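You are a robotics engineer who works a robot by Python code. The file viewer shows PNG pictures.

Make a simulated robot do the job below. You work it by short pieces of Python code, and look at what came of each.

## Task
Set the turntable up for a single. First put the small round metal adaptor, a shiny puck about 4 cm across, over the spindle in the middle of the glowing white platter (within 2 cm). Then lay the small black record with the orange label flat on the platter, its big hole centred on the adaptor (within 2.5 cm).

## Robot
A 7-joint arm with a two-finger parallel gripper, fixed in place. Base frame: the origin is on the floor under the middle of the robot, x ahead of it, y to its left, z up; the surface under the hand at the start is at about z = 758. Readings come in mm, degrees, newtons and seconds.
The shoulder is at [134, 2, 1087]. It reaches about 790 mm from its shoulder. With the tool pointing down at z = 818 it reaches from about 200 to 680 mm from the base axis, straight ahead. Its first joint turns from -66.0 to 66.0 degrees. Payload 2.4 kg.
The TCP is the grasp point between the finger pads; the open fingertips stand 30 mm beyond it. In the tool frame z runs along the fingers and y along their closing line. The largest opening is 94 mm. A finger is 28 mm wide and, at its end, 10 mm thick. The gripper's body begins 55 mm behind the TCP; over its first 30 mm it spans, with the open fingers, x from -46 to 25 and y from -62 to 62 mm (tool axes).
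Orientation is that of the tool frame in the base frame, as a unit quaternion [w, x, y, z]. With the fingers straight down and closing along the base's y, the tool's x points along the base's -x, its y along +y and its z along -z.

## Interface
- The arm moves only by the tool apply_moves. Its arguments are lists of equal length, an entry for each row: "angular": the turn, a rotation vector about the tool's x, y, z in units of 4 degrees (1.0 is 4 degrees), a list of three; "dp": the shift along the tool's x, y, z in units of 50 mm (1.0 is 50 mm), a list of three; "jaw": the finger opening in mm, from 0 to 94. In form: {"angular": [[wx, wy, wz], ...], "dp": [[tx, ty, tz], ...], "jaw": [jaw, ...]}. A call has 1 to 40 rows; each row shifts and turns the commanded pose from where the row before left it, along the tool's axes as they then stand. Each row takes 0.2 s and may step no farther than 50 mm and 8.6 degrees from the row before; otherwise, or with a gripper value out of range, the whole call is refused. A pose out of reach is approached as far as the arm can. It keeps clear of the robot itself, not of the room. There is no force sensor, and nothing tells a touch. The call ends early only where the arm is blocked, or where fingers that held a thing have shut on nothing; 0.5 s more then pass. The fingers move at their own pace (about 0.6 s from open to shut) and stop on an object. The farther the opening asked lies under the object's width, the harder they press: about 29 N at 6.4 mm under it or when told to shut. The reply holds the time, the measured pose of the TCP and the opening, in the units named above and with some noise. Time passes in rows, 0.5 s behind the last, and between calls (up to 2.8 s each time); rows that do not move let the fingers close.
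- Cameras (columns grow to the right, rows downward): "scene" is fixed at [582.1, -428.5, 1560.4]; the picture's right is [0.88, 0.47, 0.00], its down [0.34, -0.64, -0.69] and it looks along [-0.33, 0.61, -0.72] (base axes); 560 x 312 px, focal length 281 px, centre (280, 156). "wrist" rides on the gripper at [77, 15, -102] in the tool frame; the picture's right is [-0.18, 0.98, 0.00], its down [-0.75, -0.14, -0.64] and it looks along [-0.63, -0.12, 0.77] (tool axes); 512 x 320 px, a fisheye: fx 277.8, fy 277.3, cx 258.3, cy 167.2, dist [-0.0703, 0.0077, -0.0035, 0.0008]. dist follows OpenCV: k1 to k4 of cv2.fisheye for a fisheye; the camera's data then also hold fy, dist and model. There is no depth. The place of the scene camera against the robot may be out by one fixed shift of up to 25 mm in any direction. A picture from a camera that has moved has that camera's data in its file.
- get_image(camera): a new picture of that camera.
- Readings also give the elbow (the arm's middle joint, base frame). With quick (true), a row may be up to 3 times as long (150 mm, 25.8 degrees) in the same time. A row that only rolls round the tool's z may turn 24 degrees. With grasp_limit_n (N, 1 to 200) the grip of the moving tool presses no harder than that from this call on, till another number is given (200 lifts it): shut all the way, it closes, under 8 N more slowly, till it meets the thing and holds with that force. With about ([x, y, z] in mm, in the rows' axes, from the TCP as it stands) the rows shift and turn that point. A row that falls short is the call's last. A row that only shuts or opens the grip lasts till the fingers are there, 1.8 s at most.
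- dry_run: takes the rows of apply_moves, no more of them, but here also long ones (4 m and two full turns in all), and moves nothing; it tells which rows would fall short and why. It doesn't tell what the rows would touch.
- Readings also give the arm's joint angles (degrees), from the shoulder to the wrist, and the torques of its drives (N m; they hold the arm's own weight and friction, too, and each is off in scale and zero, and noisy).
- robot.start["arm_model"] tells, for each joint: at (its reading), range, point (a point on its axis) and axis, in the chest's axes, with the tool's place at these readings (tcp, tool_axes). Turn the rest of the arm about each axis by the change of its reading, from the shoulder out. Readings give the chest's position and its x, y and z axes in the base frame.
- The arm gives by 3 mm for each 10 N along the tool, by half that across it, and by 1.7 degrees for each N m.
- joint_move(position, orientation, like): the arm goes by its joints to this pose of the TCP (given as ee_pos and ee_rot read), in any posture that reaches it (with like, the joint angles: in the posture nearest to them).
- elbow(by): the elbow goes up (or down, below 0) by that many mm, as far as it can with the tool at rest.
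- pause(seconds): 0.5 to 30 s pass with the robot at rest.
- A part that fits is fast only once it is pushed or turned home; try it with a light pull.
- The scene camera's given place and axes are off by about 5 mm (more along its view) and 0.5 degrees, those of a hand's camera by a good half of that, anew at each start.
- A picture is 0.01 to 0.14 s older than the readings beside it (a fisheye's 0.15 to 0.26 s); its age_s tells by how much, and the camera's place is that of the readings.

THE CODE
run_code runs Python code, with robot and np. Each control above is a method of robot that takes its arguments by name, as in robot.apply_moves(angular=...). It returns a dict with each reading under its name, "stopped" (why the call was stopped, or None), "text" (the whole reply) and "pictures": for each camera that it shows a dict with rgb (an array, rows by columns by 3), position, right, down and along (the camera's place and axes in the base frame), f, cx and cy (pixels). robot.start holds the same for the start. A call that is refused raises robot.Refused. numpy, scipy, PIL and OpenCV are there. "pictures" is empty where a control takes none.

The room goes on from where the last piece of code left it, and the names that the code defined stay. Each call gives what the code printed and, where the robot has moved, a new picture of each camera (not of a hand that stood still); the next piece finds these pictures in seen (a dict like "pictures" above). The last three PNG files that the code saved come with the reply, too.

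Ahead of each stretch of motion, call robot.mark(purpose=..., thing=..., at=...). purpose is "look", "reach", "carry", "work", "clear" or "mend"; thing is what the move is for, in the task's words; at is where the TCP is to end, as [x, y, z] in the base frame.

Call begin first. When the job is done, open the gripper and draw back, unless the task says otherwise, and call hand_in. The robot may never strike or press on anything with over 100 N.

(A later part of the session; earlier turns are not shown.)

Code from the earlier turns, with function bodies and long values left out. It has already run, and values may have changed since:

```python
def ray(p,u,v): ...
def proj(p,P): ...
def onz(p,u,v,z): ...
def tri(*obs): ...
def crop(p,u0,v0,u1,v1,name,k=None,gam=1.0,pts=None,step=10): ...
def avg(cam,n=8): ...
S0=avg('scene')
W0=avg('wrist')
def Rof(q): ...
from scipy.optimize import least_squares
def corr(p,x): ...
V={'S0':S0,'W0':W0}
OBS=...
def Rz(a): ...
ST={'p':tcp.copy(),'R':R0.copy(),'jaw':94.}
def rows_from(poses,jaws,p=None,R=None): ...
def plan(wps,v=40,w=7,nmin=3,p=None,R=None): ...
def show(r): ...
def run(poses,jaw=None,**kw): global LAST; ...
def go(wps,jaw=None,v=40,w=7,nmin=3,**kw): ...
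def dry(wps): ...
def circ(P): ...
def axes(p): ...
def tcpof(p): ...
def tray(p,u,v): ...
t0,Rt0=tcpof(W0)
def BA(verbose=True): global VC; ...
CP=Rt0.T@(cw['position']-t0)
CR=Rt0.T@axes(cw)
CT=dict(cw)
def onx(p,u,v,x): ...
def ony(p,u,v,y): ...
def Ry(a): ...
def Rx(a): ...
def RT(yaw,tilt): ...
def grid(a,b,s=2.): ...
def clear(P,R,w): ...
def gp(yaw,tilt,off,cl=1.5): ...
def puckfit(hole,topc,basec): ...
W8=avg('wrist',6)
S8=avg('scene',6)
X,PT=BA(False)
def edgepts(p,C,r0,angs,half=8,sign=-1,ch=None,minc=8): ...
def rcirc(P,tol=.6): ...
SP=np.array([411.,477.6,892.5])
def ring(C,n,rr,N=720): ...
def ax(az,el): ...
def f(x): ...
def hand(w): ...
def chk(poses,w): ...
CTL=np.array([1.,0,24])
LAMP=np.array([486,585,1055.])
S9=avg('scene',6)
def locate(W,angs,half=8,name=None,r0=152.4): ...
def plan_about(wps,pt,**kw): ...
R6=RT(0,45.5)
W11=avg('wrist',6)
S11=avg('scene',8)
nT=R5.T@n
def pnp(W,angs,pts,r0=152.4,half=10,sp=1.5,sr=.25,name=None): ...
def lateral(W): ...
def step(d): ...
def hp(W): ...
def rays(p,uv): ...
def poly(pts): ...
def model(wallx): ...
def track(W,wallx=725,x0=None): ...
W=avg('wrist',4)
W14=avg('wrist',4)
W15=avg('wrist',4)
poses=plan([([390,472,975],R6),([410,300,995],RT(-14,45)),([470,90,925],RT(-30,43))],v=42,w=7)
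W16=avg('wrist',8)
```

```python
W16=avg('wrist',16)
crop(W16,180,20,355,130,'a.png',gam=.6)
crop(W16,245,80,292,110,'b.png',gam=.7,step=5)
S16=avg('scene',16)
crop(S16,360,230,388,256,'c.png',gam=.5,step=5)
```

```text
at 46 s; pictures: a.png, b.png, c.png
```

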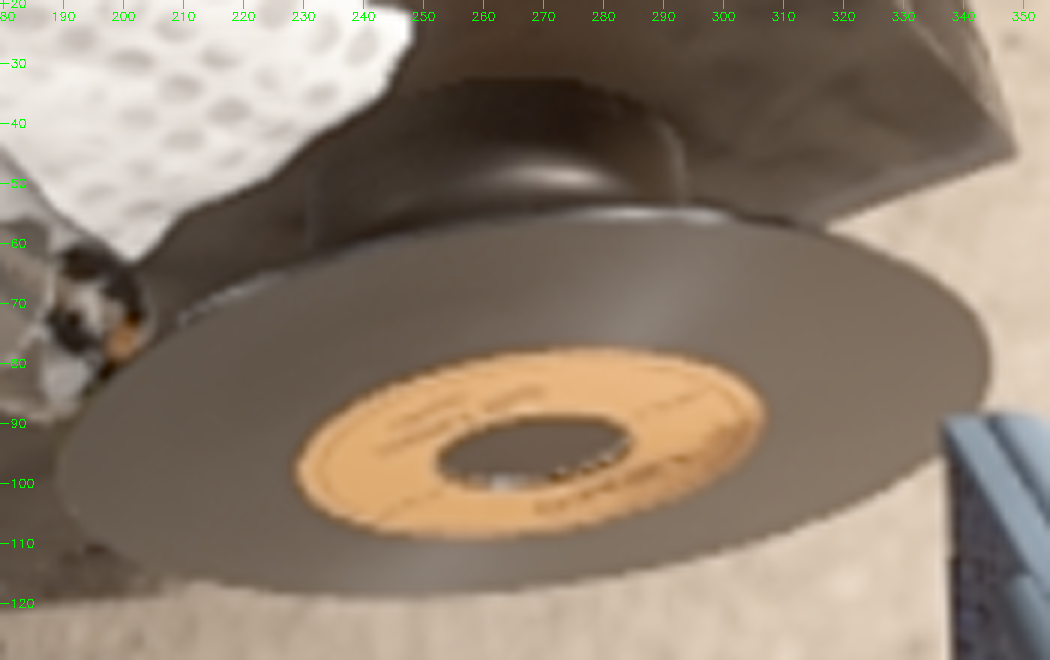

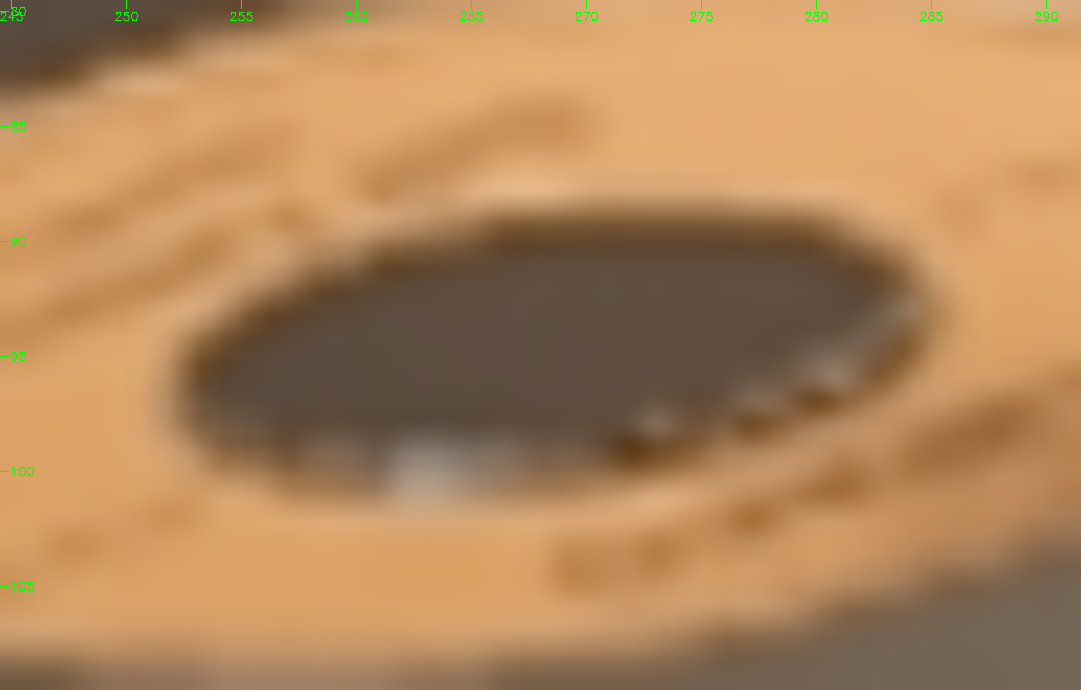

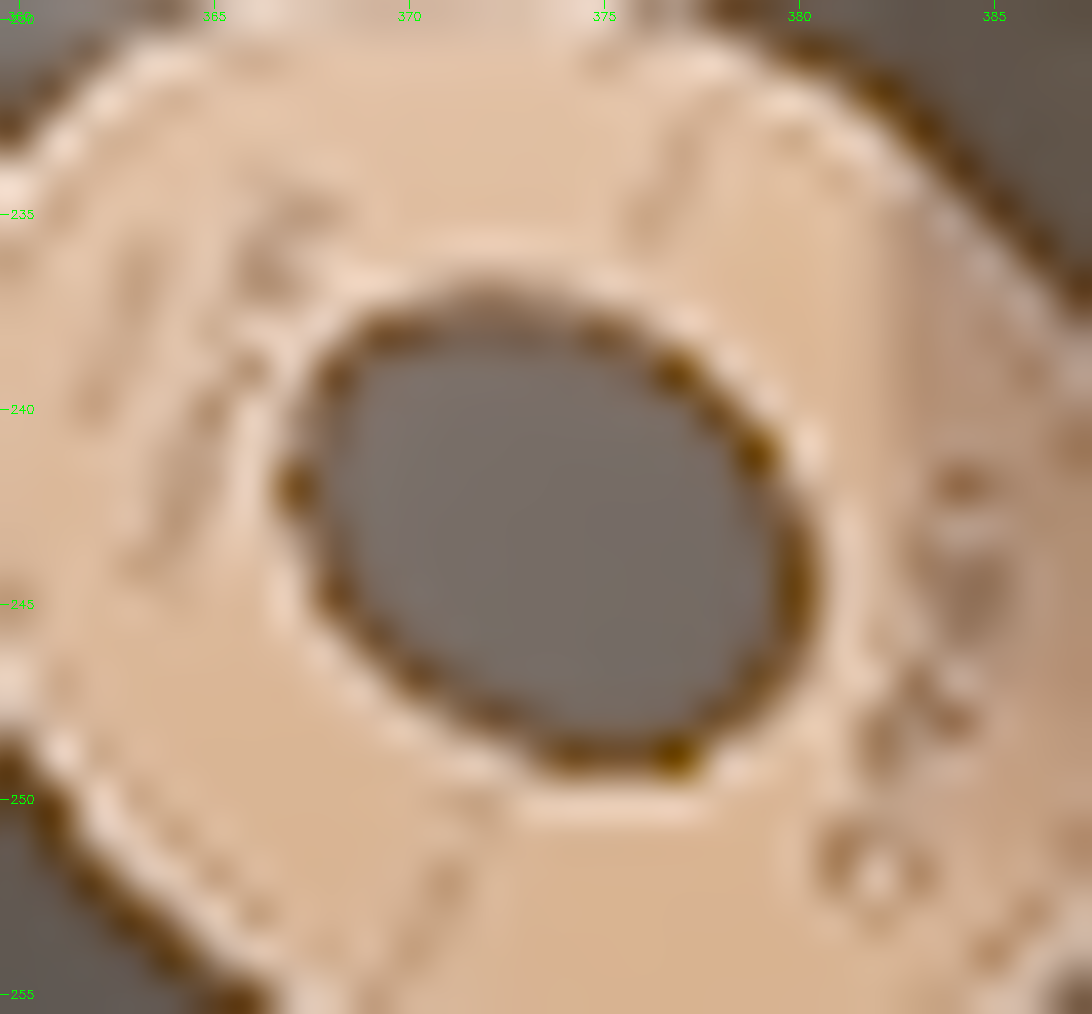

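```python
V['W16']=W16;V['W11']=W11
OBS['rec']+=[('W16',268.3,95.4),('W11',37.5,149.6)]
OBS['pl2'].append(('W16',436.5,73.7))
X,PT=BA(False);print(X.round(2),PT['rec'],PT['pl2'],PT['cab'])
c=VC['W16'];print('tcp',c['position']-axes(c)@CR.T@CP)
org=[1,0,-1]
for k in('W16','S0','W0'):
    E=edgepts(VC[k],PT['rec'],45,range(0,360,6),half=10,ch=org,minc=2);Eh=edgepts(VC[k],PT['rec'],19,range(0,360,10),half=8,sign=1,ch=org,minc=2)
    for z in(827,830,833):print(k,z,'label',rcirc([onz(VC[k],*a,z) for a in E],1.5),'hole',rcirc([onz(VC[k],*a,z) for a in Eh],1.5))
rim=[(188.5,99),(344.8,80),(280,56),(245,119),(200,113),(320,106.5),(330,63.5),(210,73.5),(290,115)]
for z in(827,830,833):print(z,circ([onz(c,*a,z) for a in rim]))
cS=VC['S0']
print('stand',circ([onz(c,*a,764) for a in[(231,52),(236,41),(250,34.5),(268,32.3),(283,35),(292,42)]]))
print('cab back corner',onz(c,348.5,45,764))
print('shelf back corner',tri((c,381,24),(cS,399,225.5)),'front',tri((VC['W1'],464,92),(cS,263.5,170.5)))
print('tube1 tip',tri((c,203,74),(cS,343.5,247.5)),'towel corner',onz(c,248,24,768))
for a in[(89,233),(422,198),(72,283),(447,260)]:
    o,d=ray(CT,*a);print('rail',(o+d*(-55-o[2])/d[2]).round(1),onx(CT,*a,20).round(1),onx(CT,*a,25).round(1))
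for a in[(72,295),(448,275)]:print('housing',onx(CT,*a,25).round(1))
crop(S16,290,90,380,205,'a.png',gam=.5,step=10)
crop(S9,310,50,420,130,'b.png',gam=.5,step=10)
crop(S11,300,15,385,120,'c.png',gam=.5,step=10)
```

```text
[-14.53  -3.41  -4.     0.06  -0.53   0.39   1.11  -1.77   6.38  -0.17  -0.04  -0.29] [616.00512829   7.81946445 829.87224678] [609.99781397 188.29258939 861.28170785] [299.72486463  98.88363873 763.89994858]
tcp [468.55419505  90.85825616 926.91271519]
W16 827 label (array([621.55,   4.06]), np.float64(44.69), np.float64(0.45), 58) hole (array([621.87,   3.96]), np.float64(18.77), np.float64(0.49), 33)
W16 830 label (array([615.29,   8.07]), np.float64(43.56), np.float64(0.43), 58) hole (array([615.59,   7.97]), np.float64(18.3), np.float64(0.48), 33)
W16 833 label (array([609.02,  12.08]), np.float64(42.44), np.float64(0.42), 58) hole (array([609.23,  11.99]), np.float64(17.77), np.float64(0.53), 34)
S0 827 label (array([616.35,  10.4 ]), np.float64(44.07), np.float64(0.5), 60) hole (array([616.66,  10.14]), np.float64(17.86), np.float64(0.28), 36)
S0 830 label (array([616.16,   8.58]), np.float64(43.89), np.float64(0.5), 60) hole (array([616.47,   8.33]), np.float64(17.79), np.float64(0.28), 36)
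S0 833 label (array([615.97,   6.77]), np.float64(43.71), np.float64(0.5), 60) hole (array([616.28,   6.52]), np.float64(17.72), np.float64(0.28), 36)
W0 827 label (array([619.39,   6.55]), np.float64(44.47), np.float64(0.64), 58) hole (array([619.46,   6.65]), np.float64(17.21), np.float64(0.5), 36)
W0 830 label (array([616.35,   8.18]), np.float64(44.19), np.float64(0.64), 58) hole (array([616.42,   8.27]), np.float64(17.1), np.float64(0.5), 36)
W0 833 label (array([613.31,   9.8 ]), np.float64(43.9), np.float64(0.63), 58) hole (array([613.38,   9.89]), np.float64(16.98), np.float64(0.49), 36)
827 (array([622.43,   4.12]), np.float64(90.04), np.float64(1.83))
830 (array([616.14,   8.13]), np.float64(87.77), np.float64(1.78))
833 (array([609.85,  12.13]), np.float64(85.5), np.float64(1.74))
stand (array([620.76,   4.8 ]), np.float64(38.12), np.float64(0.54))
cab back corner [687.90627009  95.94756258 764.        ]
shelf back corner (array([675.9, 150.1, 756.1]), [0.6, 0.6]) front (array([164.4, 162.6, 734.8]), [2.6, 2.6])
tube1 tip (array([548.7, -28.9, 807.2]), [3.3, 3.3]) towel corner [562.50914773  30.50682626 768.        ]
rail [ 24.2 -47.  -55. ] [ 20.  -52.2 -51.6] [ 25.  -46.  -55.6]
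rail [ 23.6  47.2 -55. ] [ 20.   49.5 -52.1] [ 25.   46.3 -56.1]
rail [-17.8 -98.  -55. ] [ 20.  -51.5 -71.5] [ 25.  -45.4 -73.7]
rail [-20.7  74.5 -55. ] [ 20.   48.9 -72.2] [ 25.   45.8 -74.3]
housing [ 25.  -43.8 -77.4]
housing [ 25.   44.7 -77.8]
at 46 s; pictures: a.png, b.png, c.png
```

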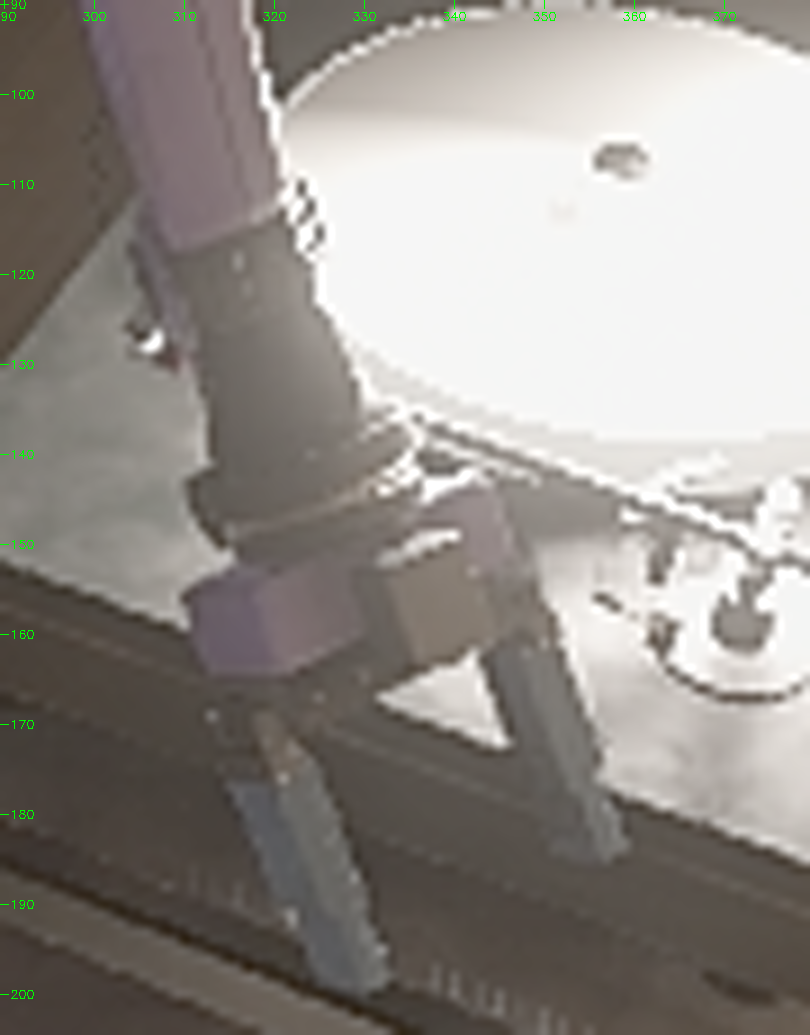

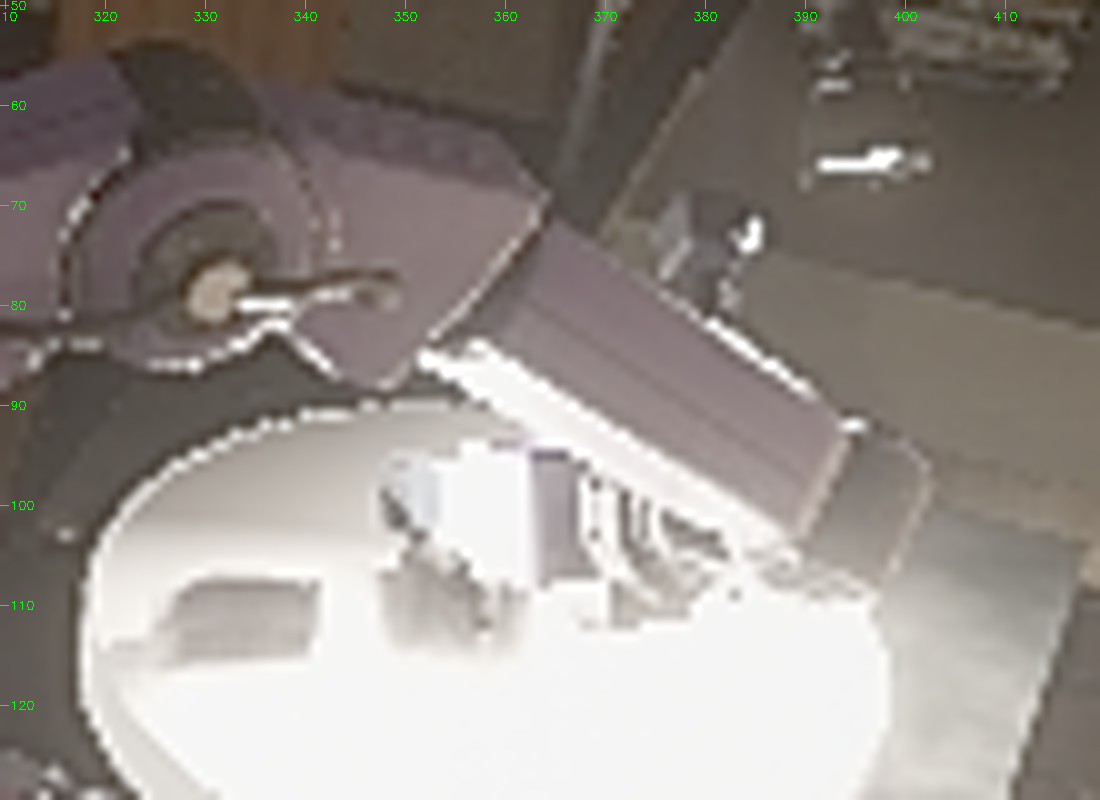

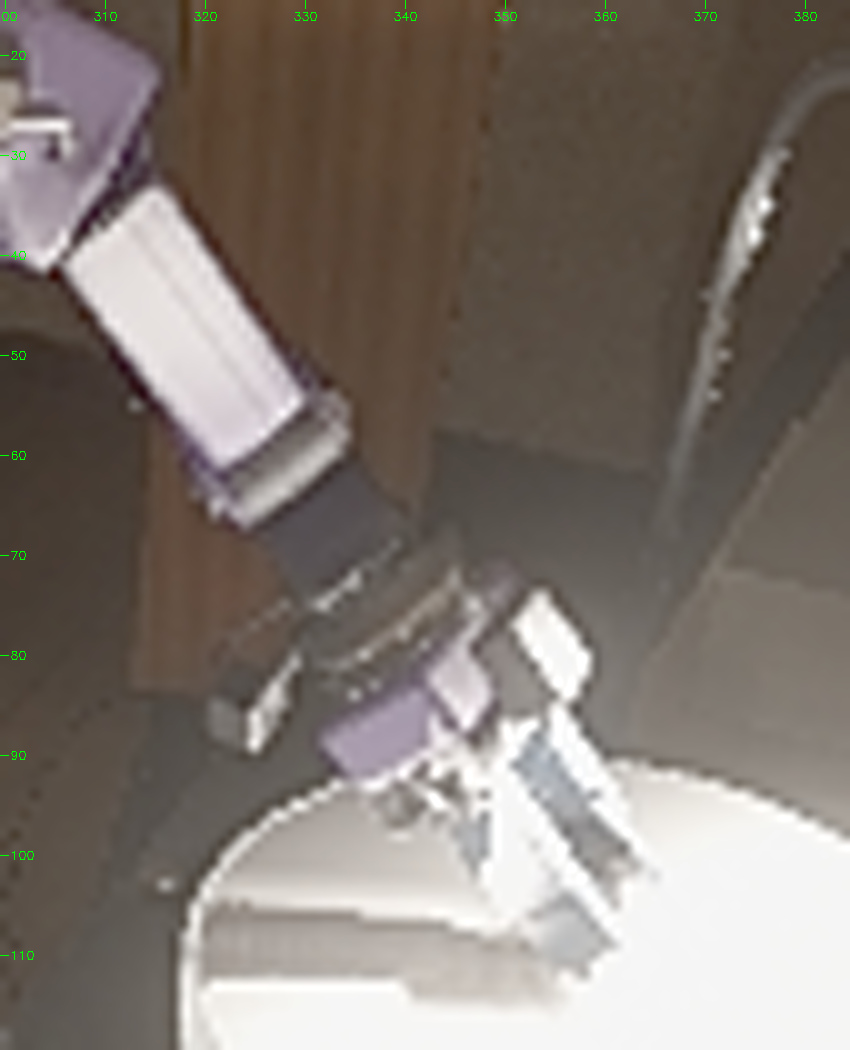

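```python
cw=corr(W0,X);CP=Rt0.T@(cw['position']-t0);CR=Rt0.T@axes(cw);CT['position']=CP;CT['right'],CT['down'],CT['along']=CR.T
def RS(az,b):
    z=ax(az,-b);x=ax(az-90,0);return np.array([x,np.cross(z,x),z]).T
REC=np.array([616,8.1,828.7]);RP=RS(-22,0)
Pp=REC-RP[:,2]*99.6+[0,0,2];Pq=Pp-RP[:,2]*33
ENV={'tubes':grid([408,-240,768],[556,-2,826],5),'towel':grid([365,-260,771],[566,48,772],6),'plinth':np.vstack([grid([210,188,790],[611,189,863],6),grid([210,188,862],[611,700,863],8)]),'tonearm':np.vstack([grid([273,246,905],[315,288,934],5),grid([315,268,905],[480,286,927],5),grid([470,225,863],[610,325,955],8)]),'knob':grid([222,478,863],[240,496,876],4),'platter':np.vstack([ring(SP+[0,0,dz],np.array([0,0,1.]),rr,200) for rr,dz in[(152.4,0),(152.4,-8),(152.4,-16),(140,0),(125,0),(110,0),(100,0),(90,0),(80,0),(70,0)]])}
def clear2(poses,w):
    Bx=[([-14,w/2,0],[14,w/2+10,30]),([-15,w/2,-55],[15,w/2+15,2])];Bx+=[([a[0],-b[1],a[2]],[b[0],-a[1],b[2]]) for a,b in Bx]
    Bx+=[([-25,-51,-110],[25,51,-53]),([-46,-30,-110],[0,30,-55]),([-42,-42,-235],[42,42,-110]),([30,-2,-128],[95,32,-85])]
    for k,O in ENV.items():
        print(k,[int(min(np.linalg.norm(np.maximum(0,np.maximum(np.array(a)-(O-P)@R,(O-P)@R-np.array(b))),axis=1).min() for a,b in Bx)) for P,R in poses])
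ST['p']=np.array([468.4,90.2,926.8])
poses=plan([([488,61,868],RS(-22,8)),(Pq,RP)],v=22,w=7.8);clear2(poses+[(Pp,RP)],30)
RCT=np.array([0,0,99.6])
RL=RS(18,9);Pl=SP+[0,0,15.5]-RL@RCT;print(Pp,Pl)
carry=[(Pp+[-10,0,100],RP),([430,130,1015],RS(-15,2)),(Pl+[0,-30,85],RS(14,7)),(Pl+[0,0,30],RL),(Pl,RL)]
clear2(plan(carry,p=Pp,R=RP),2)
dry(poses+[(Pp,RP)]+carry+[(Pl-ax(18,0)*40,RL)])
```

```text
tubes [94, 93, 92, 91, 90, 89, 87, 83, 77, 70, 63, 56, 49, 43, 34, 30, 28, 0]
towel [125, 126, 126, 123, 118, 112, 107, 102, 96, 88, 83, 80, 68, 56, 37, 18, 10, 7]
plinth [58, 54, 50, 51, 56, 59, 58, 54, 50, 42, 34, 26, 13, 0, 1, 2, 3, 15]
tonearm [63, 64, 68, 65, 62, 57, 50, 45, 36, 22, 16, 26, 41, 56, 60, 63, 69, 80]
knob [312, 314, 307, 298, 290, 286, 285, 279, 270, 263, 262, 266, 275, 288, 295, 297, 297, 316]
platter [150, 153, 160, 160, 160, 159, 152, 141, 130, 123, 123, 129, 143, 159, 163, 163, 164, 165]
[523.65248809  45.4108167  830.7       ] [317.44099573 447.20083675 923.58087272]
tubes [0, 15, 52, 78, 111, 146, 178, 199, 218, 242, 269, 297, 325, 350, 370, 382, 380, 373, 370]
towel [22, 50, 87, 118, 148, 178, 200, 212, 227, 244, 262, 284, 306, 327, 344, 354, 345, 333, 327]
plinth [15, 15, 16, 40, 69, 95, 103, 103, 103, 103, 104, 103, 103, 103, 102, 95, 56, 31, 18]
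tonearm [75, 73, 73, 74, 66, 57, 56, 51, 43, 33, 32, 33, 37, 58, 57, 55, 43, 42, 42]
knob [316, 315, 314, 314, 306, 291, 275, 262, 248, 228, 203, 175, 151, 128, 110, 93, 52, 33, 27]
platter [165, 166, 167, 171, 175, 174, 166, 154, 137, 118, 99, 87, 79, 76, 74, 66, 27, 6, 4]
every row is in reach
at 46 s; pictures: scene, wrist
```

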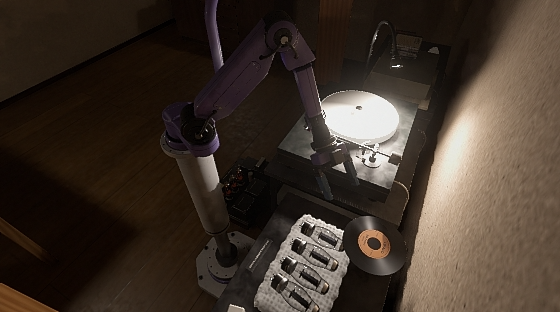

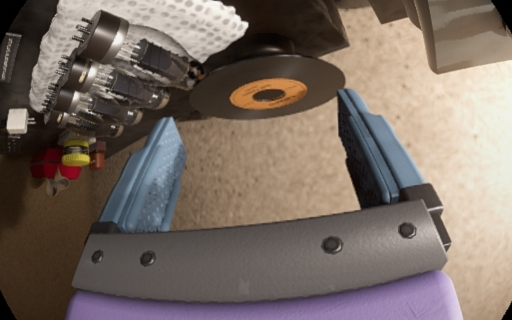

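```python
cS=corr(S0,X);c=VC['W16']
print('tube1 base',tri((c,89,36),(cS,303,226)),'pin',tri((c,77,28),(cS,299,225)),'band',tri((c,116,42),(cS,311.5,229.5)))
print('top edge',[onz(cS,*a,805).round() for a in[(305,220.5),(313,224.5),(322,226.5),(332,232),(341,239)]],[onz(c,*a,790).round() for a in[(100,10),(128,21),(160,29),(190,58)]])
def box(a,b): 
    G=grid(a,b,8);e=(np.isclose(G,a)|np.isclose(G,b)).sum(1);return G[e>=2]
Hb=np.vstack([box([62,2,-122],[92,28,-88]),box([-32,-32,-228],[32,32,-140])])
for nm,S,W,cr in[('a.png',S11,W11,(300,40,375,115)),('b.png',S8,W8,(315,25,390,110)),('c.png',S0,W0,(240,0,320,60))]:
    t,R=tcpof(W);crop(S,*cr,nm,gam=.45,pts=proj(cS,Hb@R.T+t))
```

```text
tube1 base (array([416.7, -22.2, 806.1]), [1.4, 1.4]) pin (array([403.4, -22.1, 800.9]), [1.4, 1.4]) band (array([443.6, -21. , 806.3]), [0.9, 0.9])
top edge [array([413.,  -2., 805.]), array([440.,  -3., 805.]), array([466.,   3., 805.]), array([500.,   0., 805.]), array([531.,  -8., 805.])] [array([418.,  -5., 790.]), array([448.,  -9., 790.]), array([480.,  -5., 790.]), array([537., -31., 790.])]
at 46 s; pictures: a.png, b.png, c.png
```

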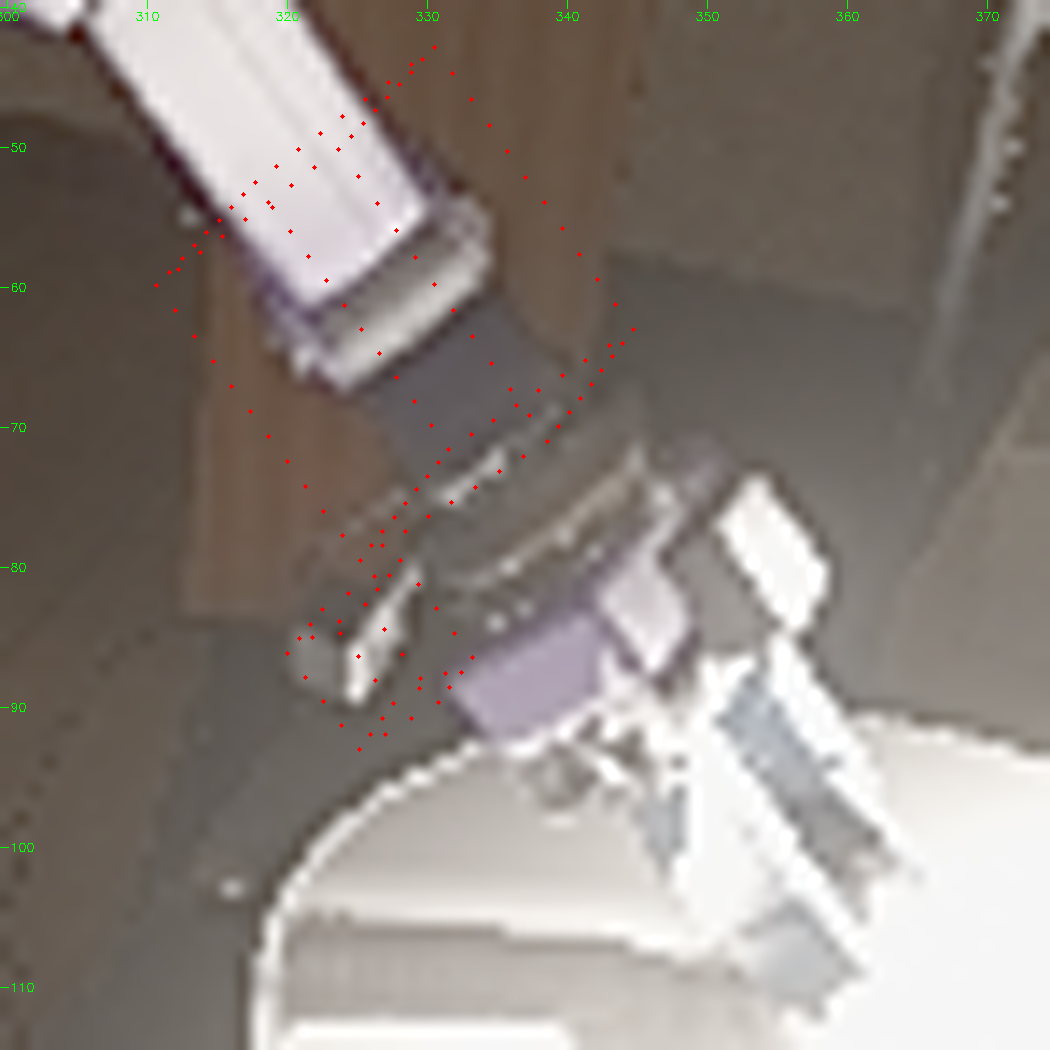

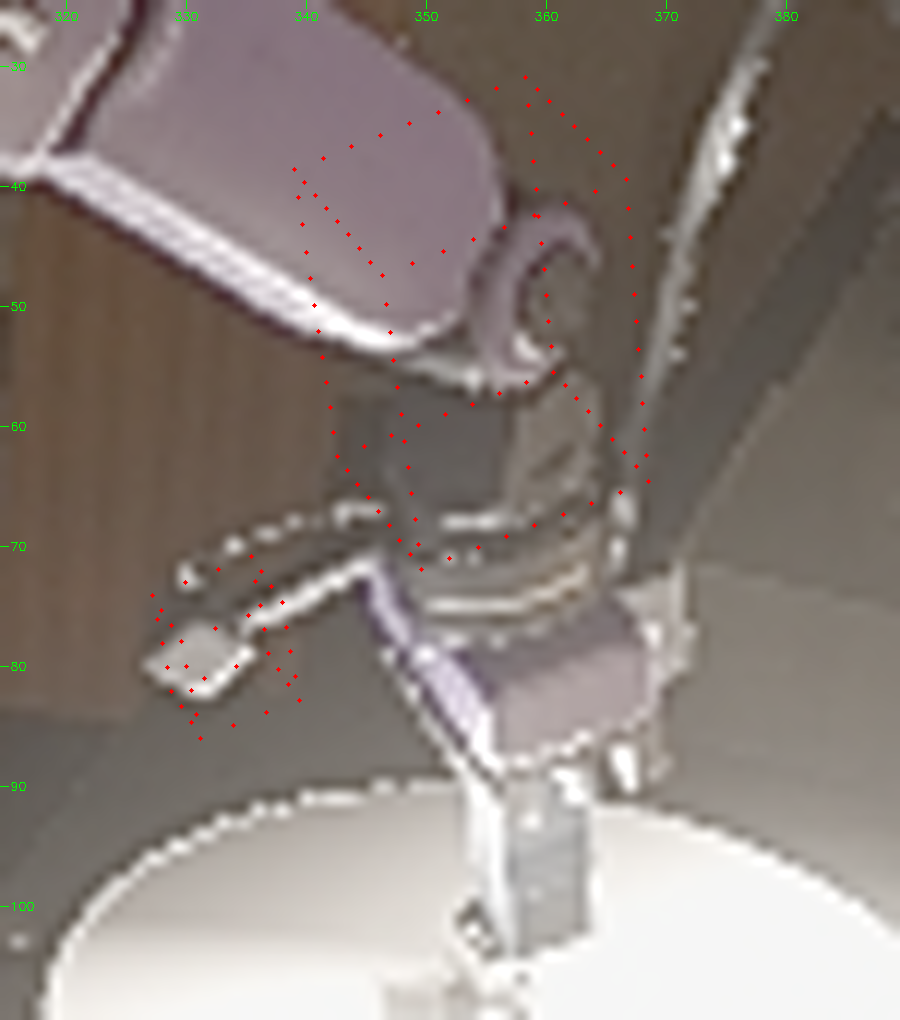

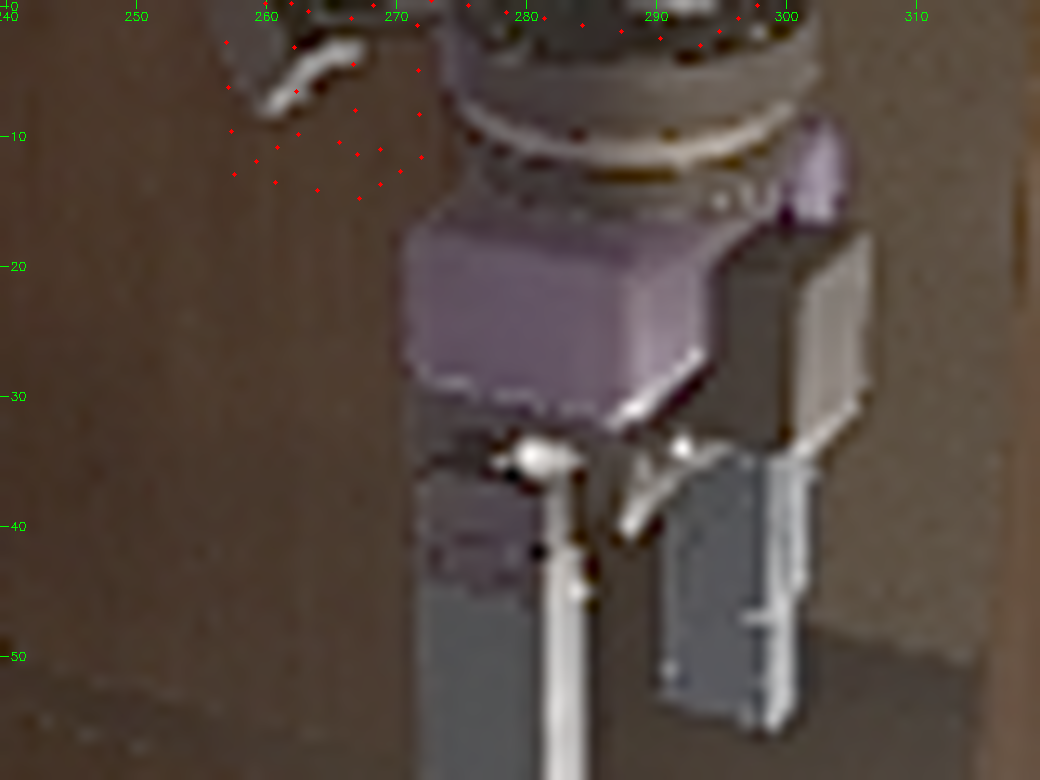

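```python
ENV['tubes']=np.vstack([grid([417,-240,768],[465,-2,823],4),grid([465,-240,768],[556,6,828],4),grid([402,-240,786],[417,-11,813],3)])
def clear2(poses,w):
    Bx=[([-14,w/2,0],[14,w/2+10,30]),([-15,w/2,-55],[15,w/2+15,2])];Bx+=[([a[0],-b[1],a[2]],[b[0],-a[1],b[2]]) for a,b in Bx]
    Bx+=[([-25,-51,-110],[25,51,-53]),([-46,-30,-110],[0,30,-55]),([-38,-38,-145],[38,38,-110]),([-32,-32,-224],[32,32,-145]),([30,-2,-135],[97,32,-95])]
    m=1e9
    for k,O in ENV.items():
        v=[int(min(np.linalg.norm(np.maximum(0,np.maximum(np.array(a)-(O-P)@R,(O-P)@R-np.array(b))),axis=1).min() for a,b in Bx)) for P,R in poses];print(k,v);m=min(m,min(v))
    return m
RP=RS(-23,0);Pp=REC-RP[:,2]*99.6+[0,0,2.5];Pq=Pp-RP[:,2]*28
poses=plan([([494,58,875],RS(-19,9)),(Pq,RP)],v=22,w=7.8);m=clear2(poses+[(Pp,RP)],30)
F,_=hand(86);print('to record',[int(np.linalg.norm((F@R.T+P-REC)[:,:2],axis=1).min()-87.6) for P,R in poses])
if m>=6:
    robot.mark(purpose='reach',thing='small black record',at=Pp.round().tolist())
    r=run(poses,jaw=28)
    W17=avg('wrist',8);print(tcpof(W17)[0],Pq)
    Z=np.array([0,0,1.])
    crop(W17,0,0,512,320,'a.png',gam=.55,k=3,step=20,pts=proj(corr(W17,X),ring(REC,Z,87.6,40)))
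```

```text
tubes [87, 85, 84, 83, 83, 81, 77, 71, 64, 58, 51, 45, 40, 35, 28, 27, 27, 6]
towel [125, 126, 125, 121, 116, 112, 107, 102, 98, 93, 89, 80, 70, 61, 39, 19, 11, 8]
plinth [64, 58, 54, 56, 62, 67, 66, 63, 59, 51, 46, 41, 36, 30, 19, 15, 13, 24]
tonearm [60, 62, 70, 69, 67, 67, 71, 67, 57, 48, 49, 59, 71, 85, 78, 78, 82, 93]
knob [309, 313, 320, 320, 314, 311, 311, 305, 298, 295, 296, 300, 308, 320, 314, 311, 309, 326]
platter [149, 155, 163, 166, 167, 168, 164, 160, 155, 151, 153, 160, 171, 185, 176, 171, 168, 171]
to record [55, 51, 45, 39, 34, 29, 24, 19, 14, 10, 8, 6, 6, 6, 8, 9, 10]
t 50.1 pos [499.4, 57.8, 831.5] err [ 0.9 -0.2  0.3] roterr [-0.4   0.02 -0.14] w 27.8 stop None
 q [17.0, -59.7, 89.1, 103.8, -113.7, 95.3, 101.4] tau [0.9, -0.23, -10.77, 0.44, 0.19, 0.72, 0.05] elbow [342.9, 157.8, 1096.5]
[499.75628409  57.88156609 831.67813311] [498.5435807  57.957292  831.2      ]
at 50 s; pictures: scene, wrist, a.png
```

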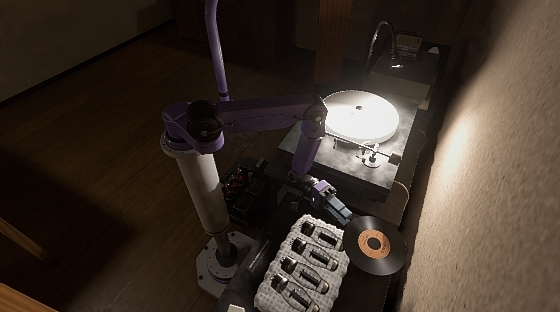

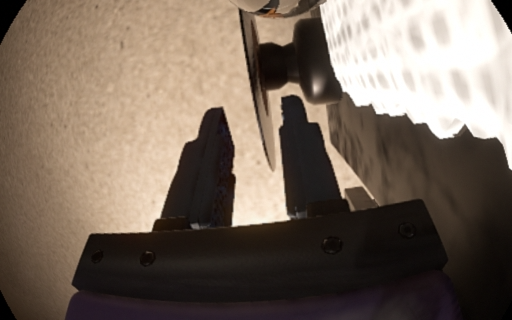

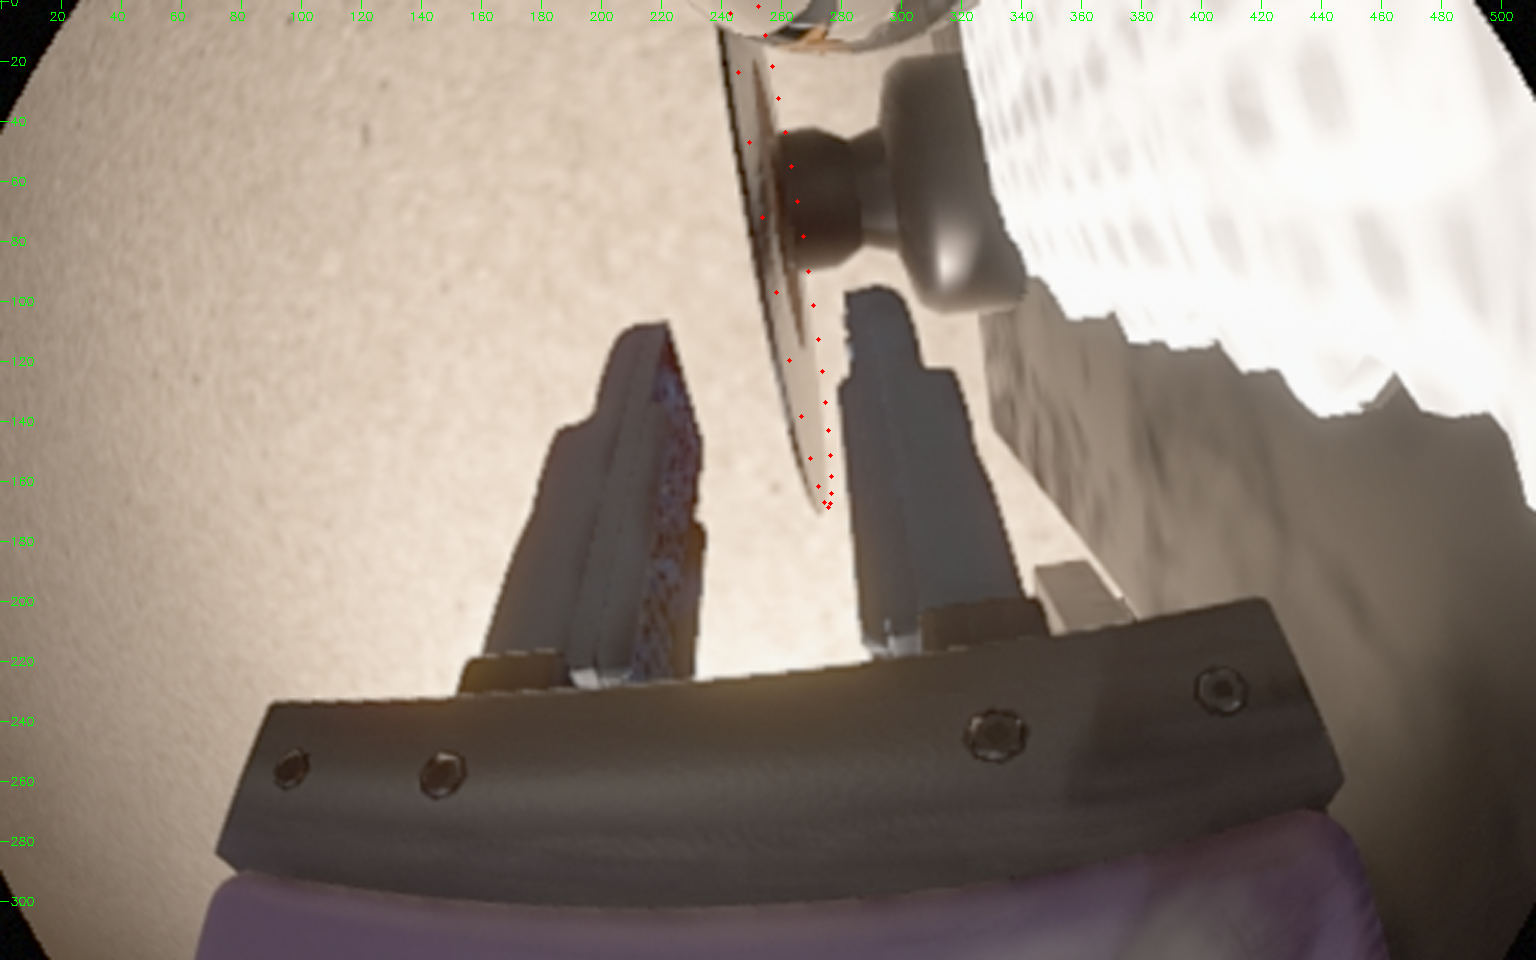

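```python
g=W17['rgb'].mean(2);E=[]
for v in range(16,150,6):
    u0=int(np.interp(v,[15,60,100,140,155],[240,246,253,262,266]));row=g[v,u0-3:u0+4];i=row.argmin()
    if 0<i<6: E.append((u0-3+i+.5*(row[i-1]-row[i+1])/(row[i-1]-2*row[i]+row[i+1]),v))
def fitrec(E,tip,x0):
    def f(x):
        nn=np.array([x[3],1,x[4]]);nn/=np.linalg.norm(nn);Rg=ring(x[:3],nn,87.6,3000);u=proj(CT,Rg);near=((Rg-x[:3])*(CP-Rg)).sum(1)>0;un=u[near];un=un[un[:,1].argsort()]
        return [(np.interp(v,un[:,1],un[:,0])-a)/.4 for a,v in E]+[(u[:,1].max()-tip)/.5]+list((x-x0)/[2,5,2,.008,.008])
    o=least_squares(f,x0+1e-3,diff_step=None);print(o.x.round(3),np.round(o.fun,1));return o.x
xr=fitrec(E,170.7,np.array([0,0,126.5,0,0.]))
print('knob centre',ony(CT,272,65.5,10).round(1),proj(CT,xr[:3]+[0,10,0]))
crop(W17,215,10,320,185,'a.png',gam=.7,pts=proj(CT,ring(xr[:3],np.array([xr[3],1,xr[4]]),87.6,60)))
```

```text
[ -1.049   1.018 125.96   -0.009  -0.003] [-0.5 -0.1  0.2  0.4  0.3  0.  -0.3 -0.6 -0.5 -0.  -0.3  0.2  0.6  0.8  0.8 -0.1 -0.5 -0.4 -0.5  0.5 -0.  -0.5  0.2 -0.3 -1.2 -0.3]
knob centre [-45.4  10.  251.1] [[270.67818621  64.44707311]]
at 50 s; pictures: a.png
```

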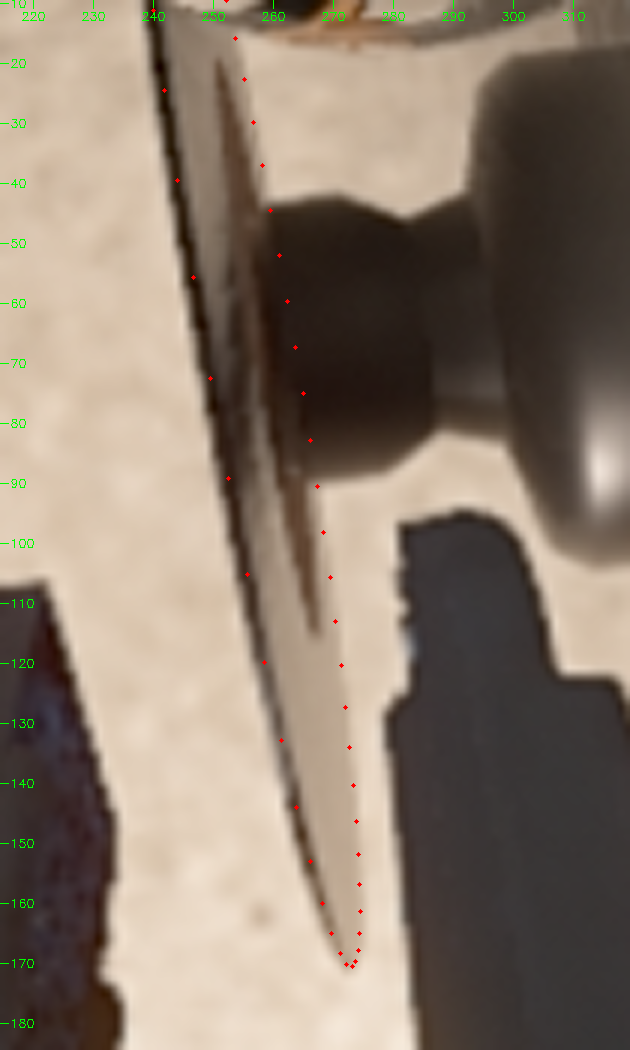

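```python
ST['p']=np.array([499.6,57.8,831.6]);Pp=ST['p']+RP[:,2]*26.7+[0,0,.4]
r=go([(Pp,RP)],v=14)
W18=avg('wrist',3)
r=run([(Pp,RP)],jaw=0,grasp_limit_n=28)
W19=avg('wrist',6)
pts=proj(CT,ring(np.array([-1,0,99.3]),np.array([0,1,0.]),87.6,60))
crop(W18,205,0,325,205,'a.png',gam=.6,pts=pts)
crop(W19,205,0,325,205,'b.png',gam=.6,pts=pts)
```

```text
t 51.4 pos [524.4, 46.4, 831.0] err [ 0.2 -1.  -1. ] roterr [-0.34  0.07 -0.18] w 27.8 stop None
 q [19.0, -56.9, 88.7, 100.7, -118.7, 94.5, 97.9] tau [0.53, -0.06, -11.24, -0.04, 0.08, 0.82, 0.08] elbow [353.5, 136.8, 1101.5]
t 51.9 pos [524.5, 46.4, 830.9] err [ 0.3 -1.  -1.1] roterr [-0.31  0.18 -0.07] w 1.1 stop None
 q [19.0, -56.9, 88.7, 100.7, -118.7, 94.5, 97.9] tau [-0.05, -0.02, -11.31, -0.32, 0.24, 0.82, 0.05] elbow [353.5, 136.8, 1101.5]
at 52 s; pictures: scene, wrist, a.png, b.png
```

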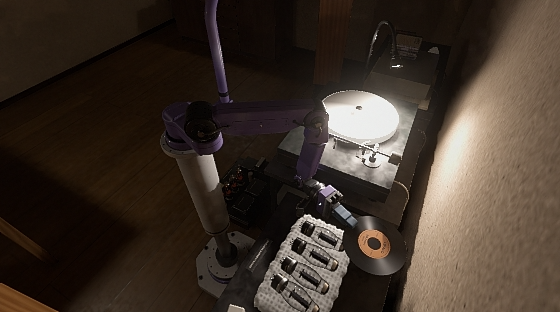

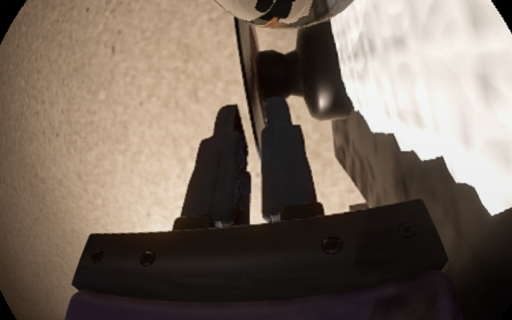

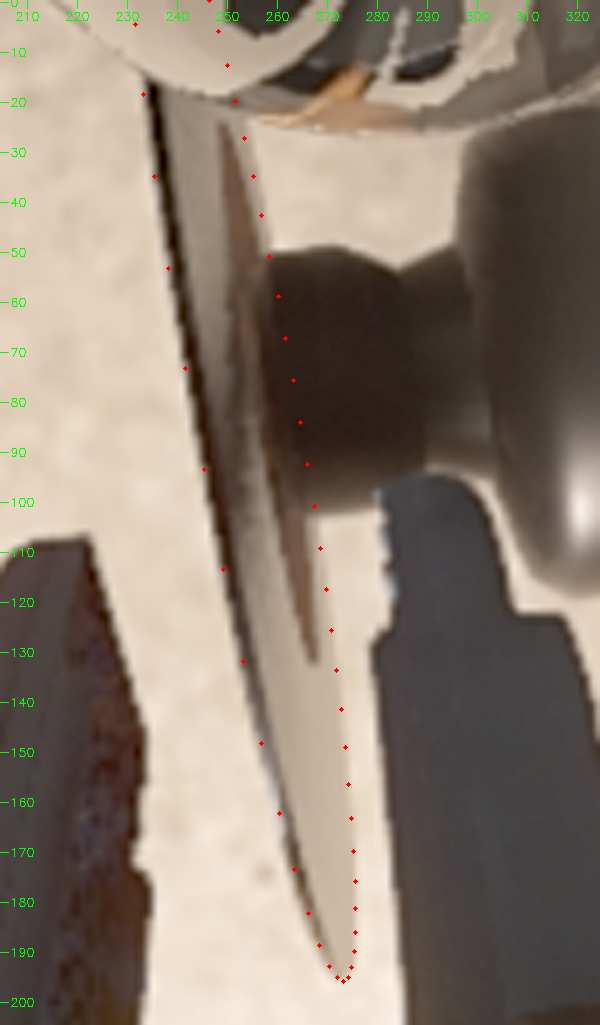

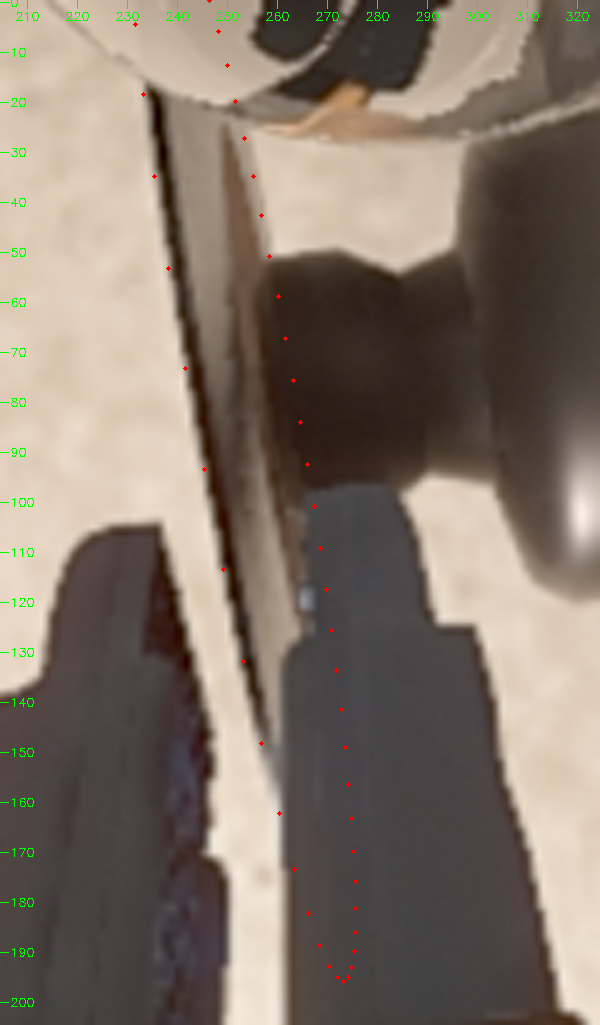

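```python
ST['p']=np.array([524.5,46.6,831.2]);Pp=ST['p'].copy()
robot.mark(purpose='carry',thing='small black record',at=[318,446,925])
r=go([(Pp+[0,0,20],RP)],v=12)
W20=avg('wrist',6)
crop(W20,205,0,345,205,'a.png',gam=.6,pts=pts)
S20=avg('scene',8);cS=corr(S20,X);t,R=tcpof(W20);print(t)
Cg=t+R@[-1,-1,99.3]
E=edgepts(cS,Cg,44,range(0,360,6),half=10,ch=org,minc=2);print(Cg,rcirc([onz(cS,*a,Cg[2]) for a in E],1.5))
```

```text
t 53.0 pos [524.0, 47.5, 849.3] err [-0.5  0.9 -1.9] roterr [-0.36  0.25 -0.14] w 1.1 stop None
 q [19.5, -57.6, 84.8, 104.7, -118.6, 94.4, 97.9] tau [0.28, -0.24, -10.73, -0.59, 0.25, 0.94, 0.05] elbow [357.4, 134.1, 1118.1]
[525.14956464  46.10270381 850.97666465]
[616.83714936   7.95620558 851.8260651 ] (array([615.92,   7.24]), np.float64(43.72), np.float64(0.38), 60)
at 53 s; pictures: scene, wrist, a.png
```

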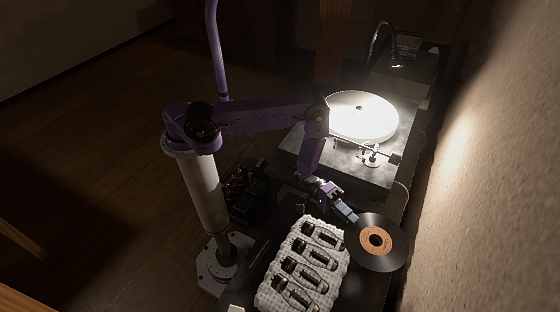

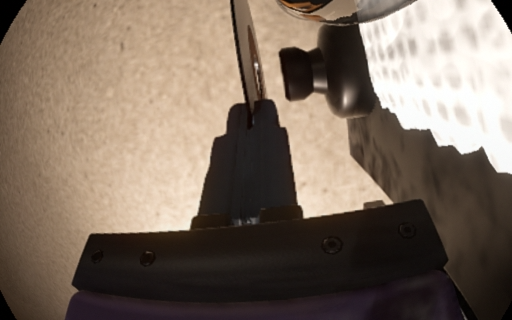

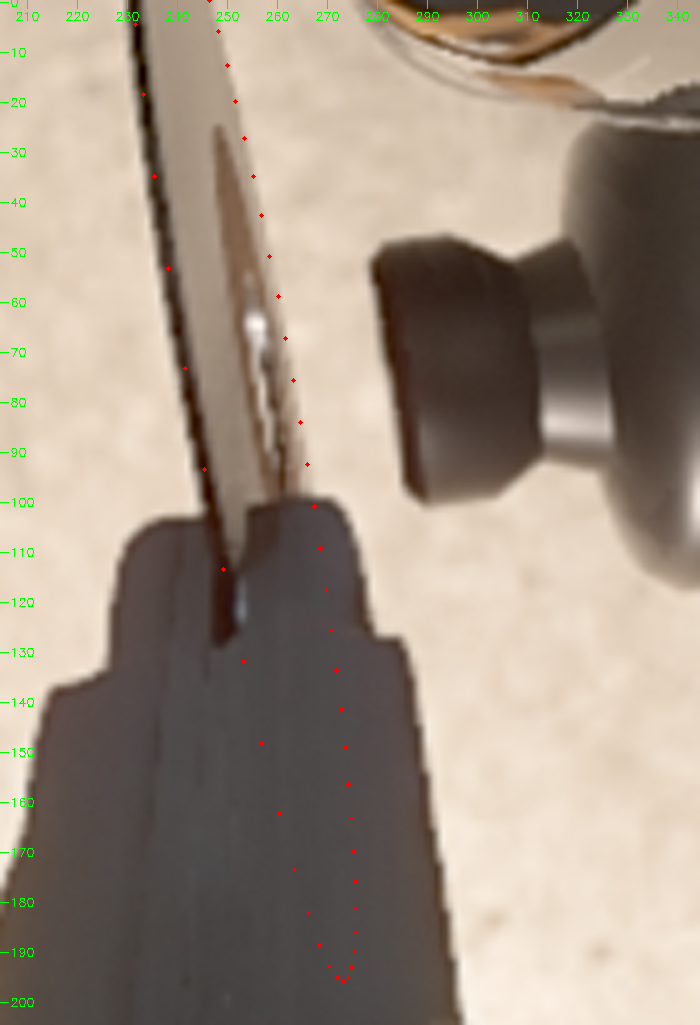

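```python
RCT=np.array([-.7,0,99.]);RL=RS(18,10.5);Pl=SP+[0,0,17.5]-RL@RCT
poses=plan([([505,60,945],RS(-22,0)),([420,175,1012],RS(-12,2)),(Pl+[12,-70,80],RS(11,8)),(Pl+[0,0,30],RL)],v=30,w=5);print(len(poses));m=clear2(poses+[(Pl,RL)],2)
print('lamp',min(np.linalg.norm(ring(P+R@RCT,R[:,1],87.6,60)-LAMP,axis=1).min() for P,R in poses))
robot.mark(purpose='carry',thing='small black record',at=Pl.round().tolist())
r=run(poses)
W21=avg('wrist',6);S21=avg('scene',8);t,R=tcpof(W21);print(t,ST['p'])
c=corr(W21,X)
crop(W21,205,0,365,205,'a.png',gam=.8,pts=np.vstack([pts,proj(c,ring(SP,Z,18.55,30)),proj(c,ring(SP+Z*21.7,Z,14.05,30))]))
crop(S21,290,70,410,160,'b.png',gam=.7,pts=proj(corr(S21,X),ring(t+R@RCT,R[:,1],87.6,60)))
```

```text
21
tubes [17, 35, 57, 79, 101, 128, 156, 183, 209, 226, 242, 260, 279, 298, 317, 335, 352, 366, 375, 380, 383, 375]
towel [39, 62, 92, 117, 136, 156, 176, 196, 214, 227, 239, 251, 264, 279, 295, 310, 324, 335, 339, 341, 343, 329]
plinth [24, 23, 29, 47, 65, 77, 83, 91, 98, 100, 100, 101, 101, 102, 102, 102, 101, 94, 76, 61, 54, 24]
tonearm [84, 82, 78, 73, 69, 60, 53, 51, 46, 35, 31, 31, 30, 31, 31, 42, 59, 53, 40, 39, 41, 40]
knob [327, 325, 320, 315, 311, 302, 288, 274, 260, 248, 236, 219, 200, 182, 164, 146, 129, 108, 80, 60, 50, 31]
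platter [172, 172, 171, 169, 172, 169, 160, 150, 140, 127, 115, 102, 91, 84, 78, 76, 74, 66, 47, 33, 25, 5]
lamp 116.94057025132547
t 57.7 pos [318.6, 447.3, 957.0] err [-0.   0.4 -1. ] roterr [-0.24  0.15 -0.19] w 1.1 stop None
 q [-16.7, -72.4, 58.6, 108.3, -105.8, 75.4, 76.8] tau [-0.14, -0.51, -12.35, -2.05, -0.25, 0.81, 0.06] elbow [132.9, 301.2, 1250.7]
[319.17655561 447.06271976 956.79580322] [318.63834418 446.85385529 958.04131702]
at 58 s; pictures: scene, wrist, a.png, b.png
```

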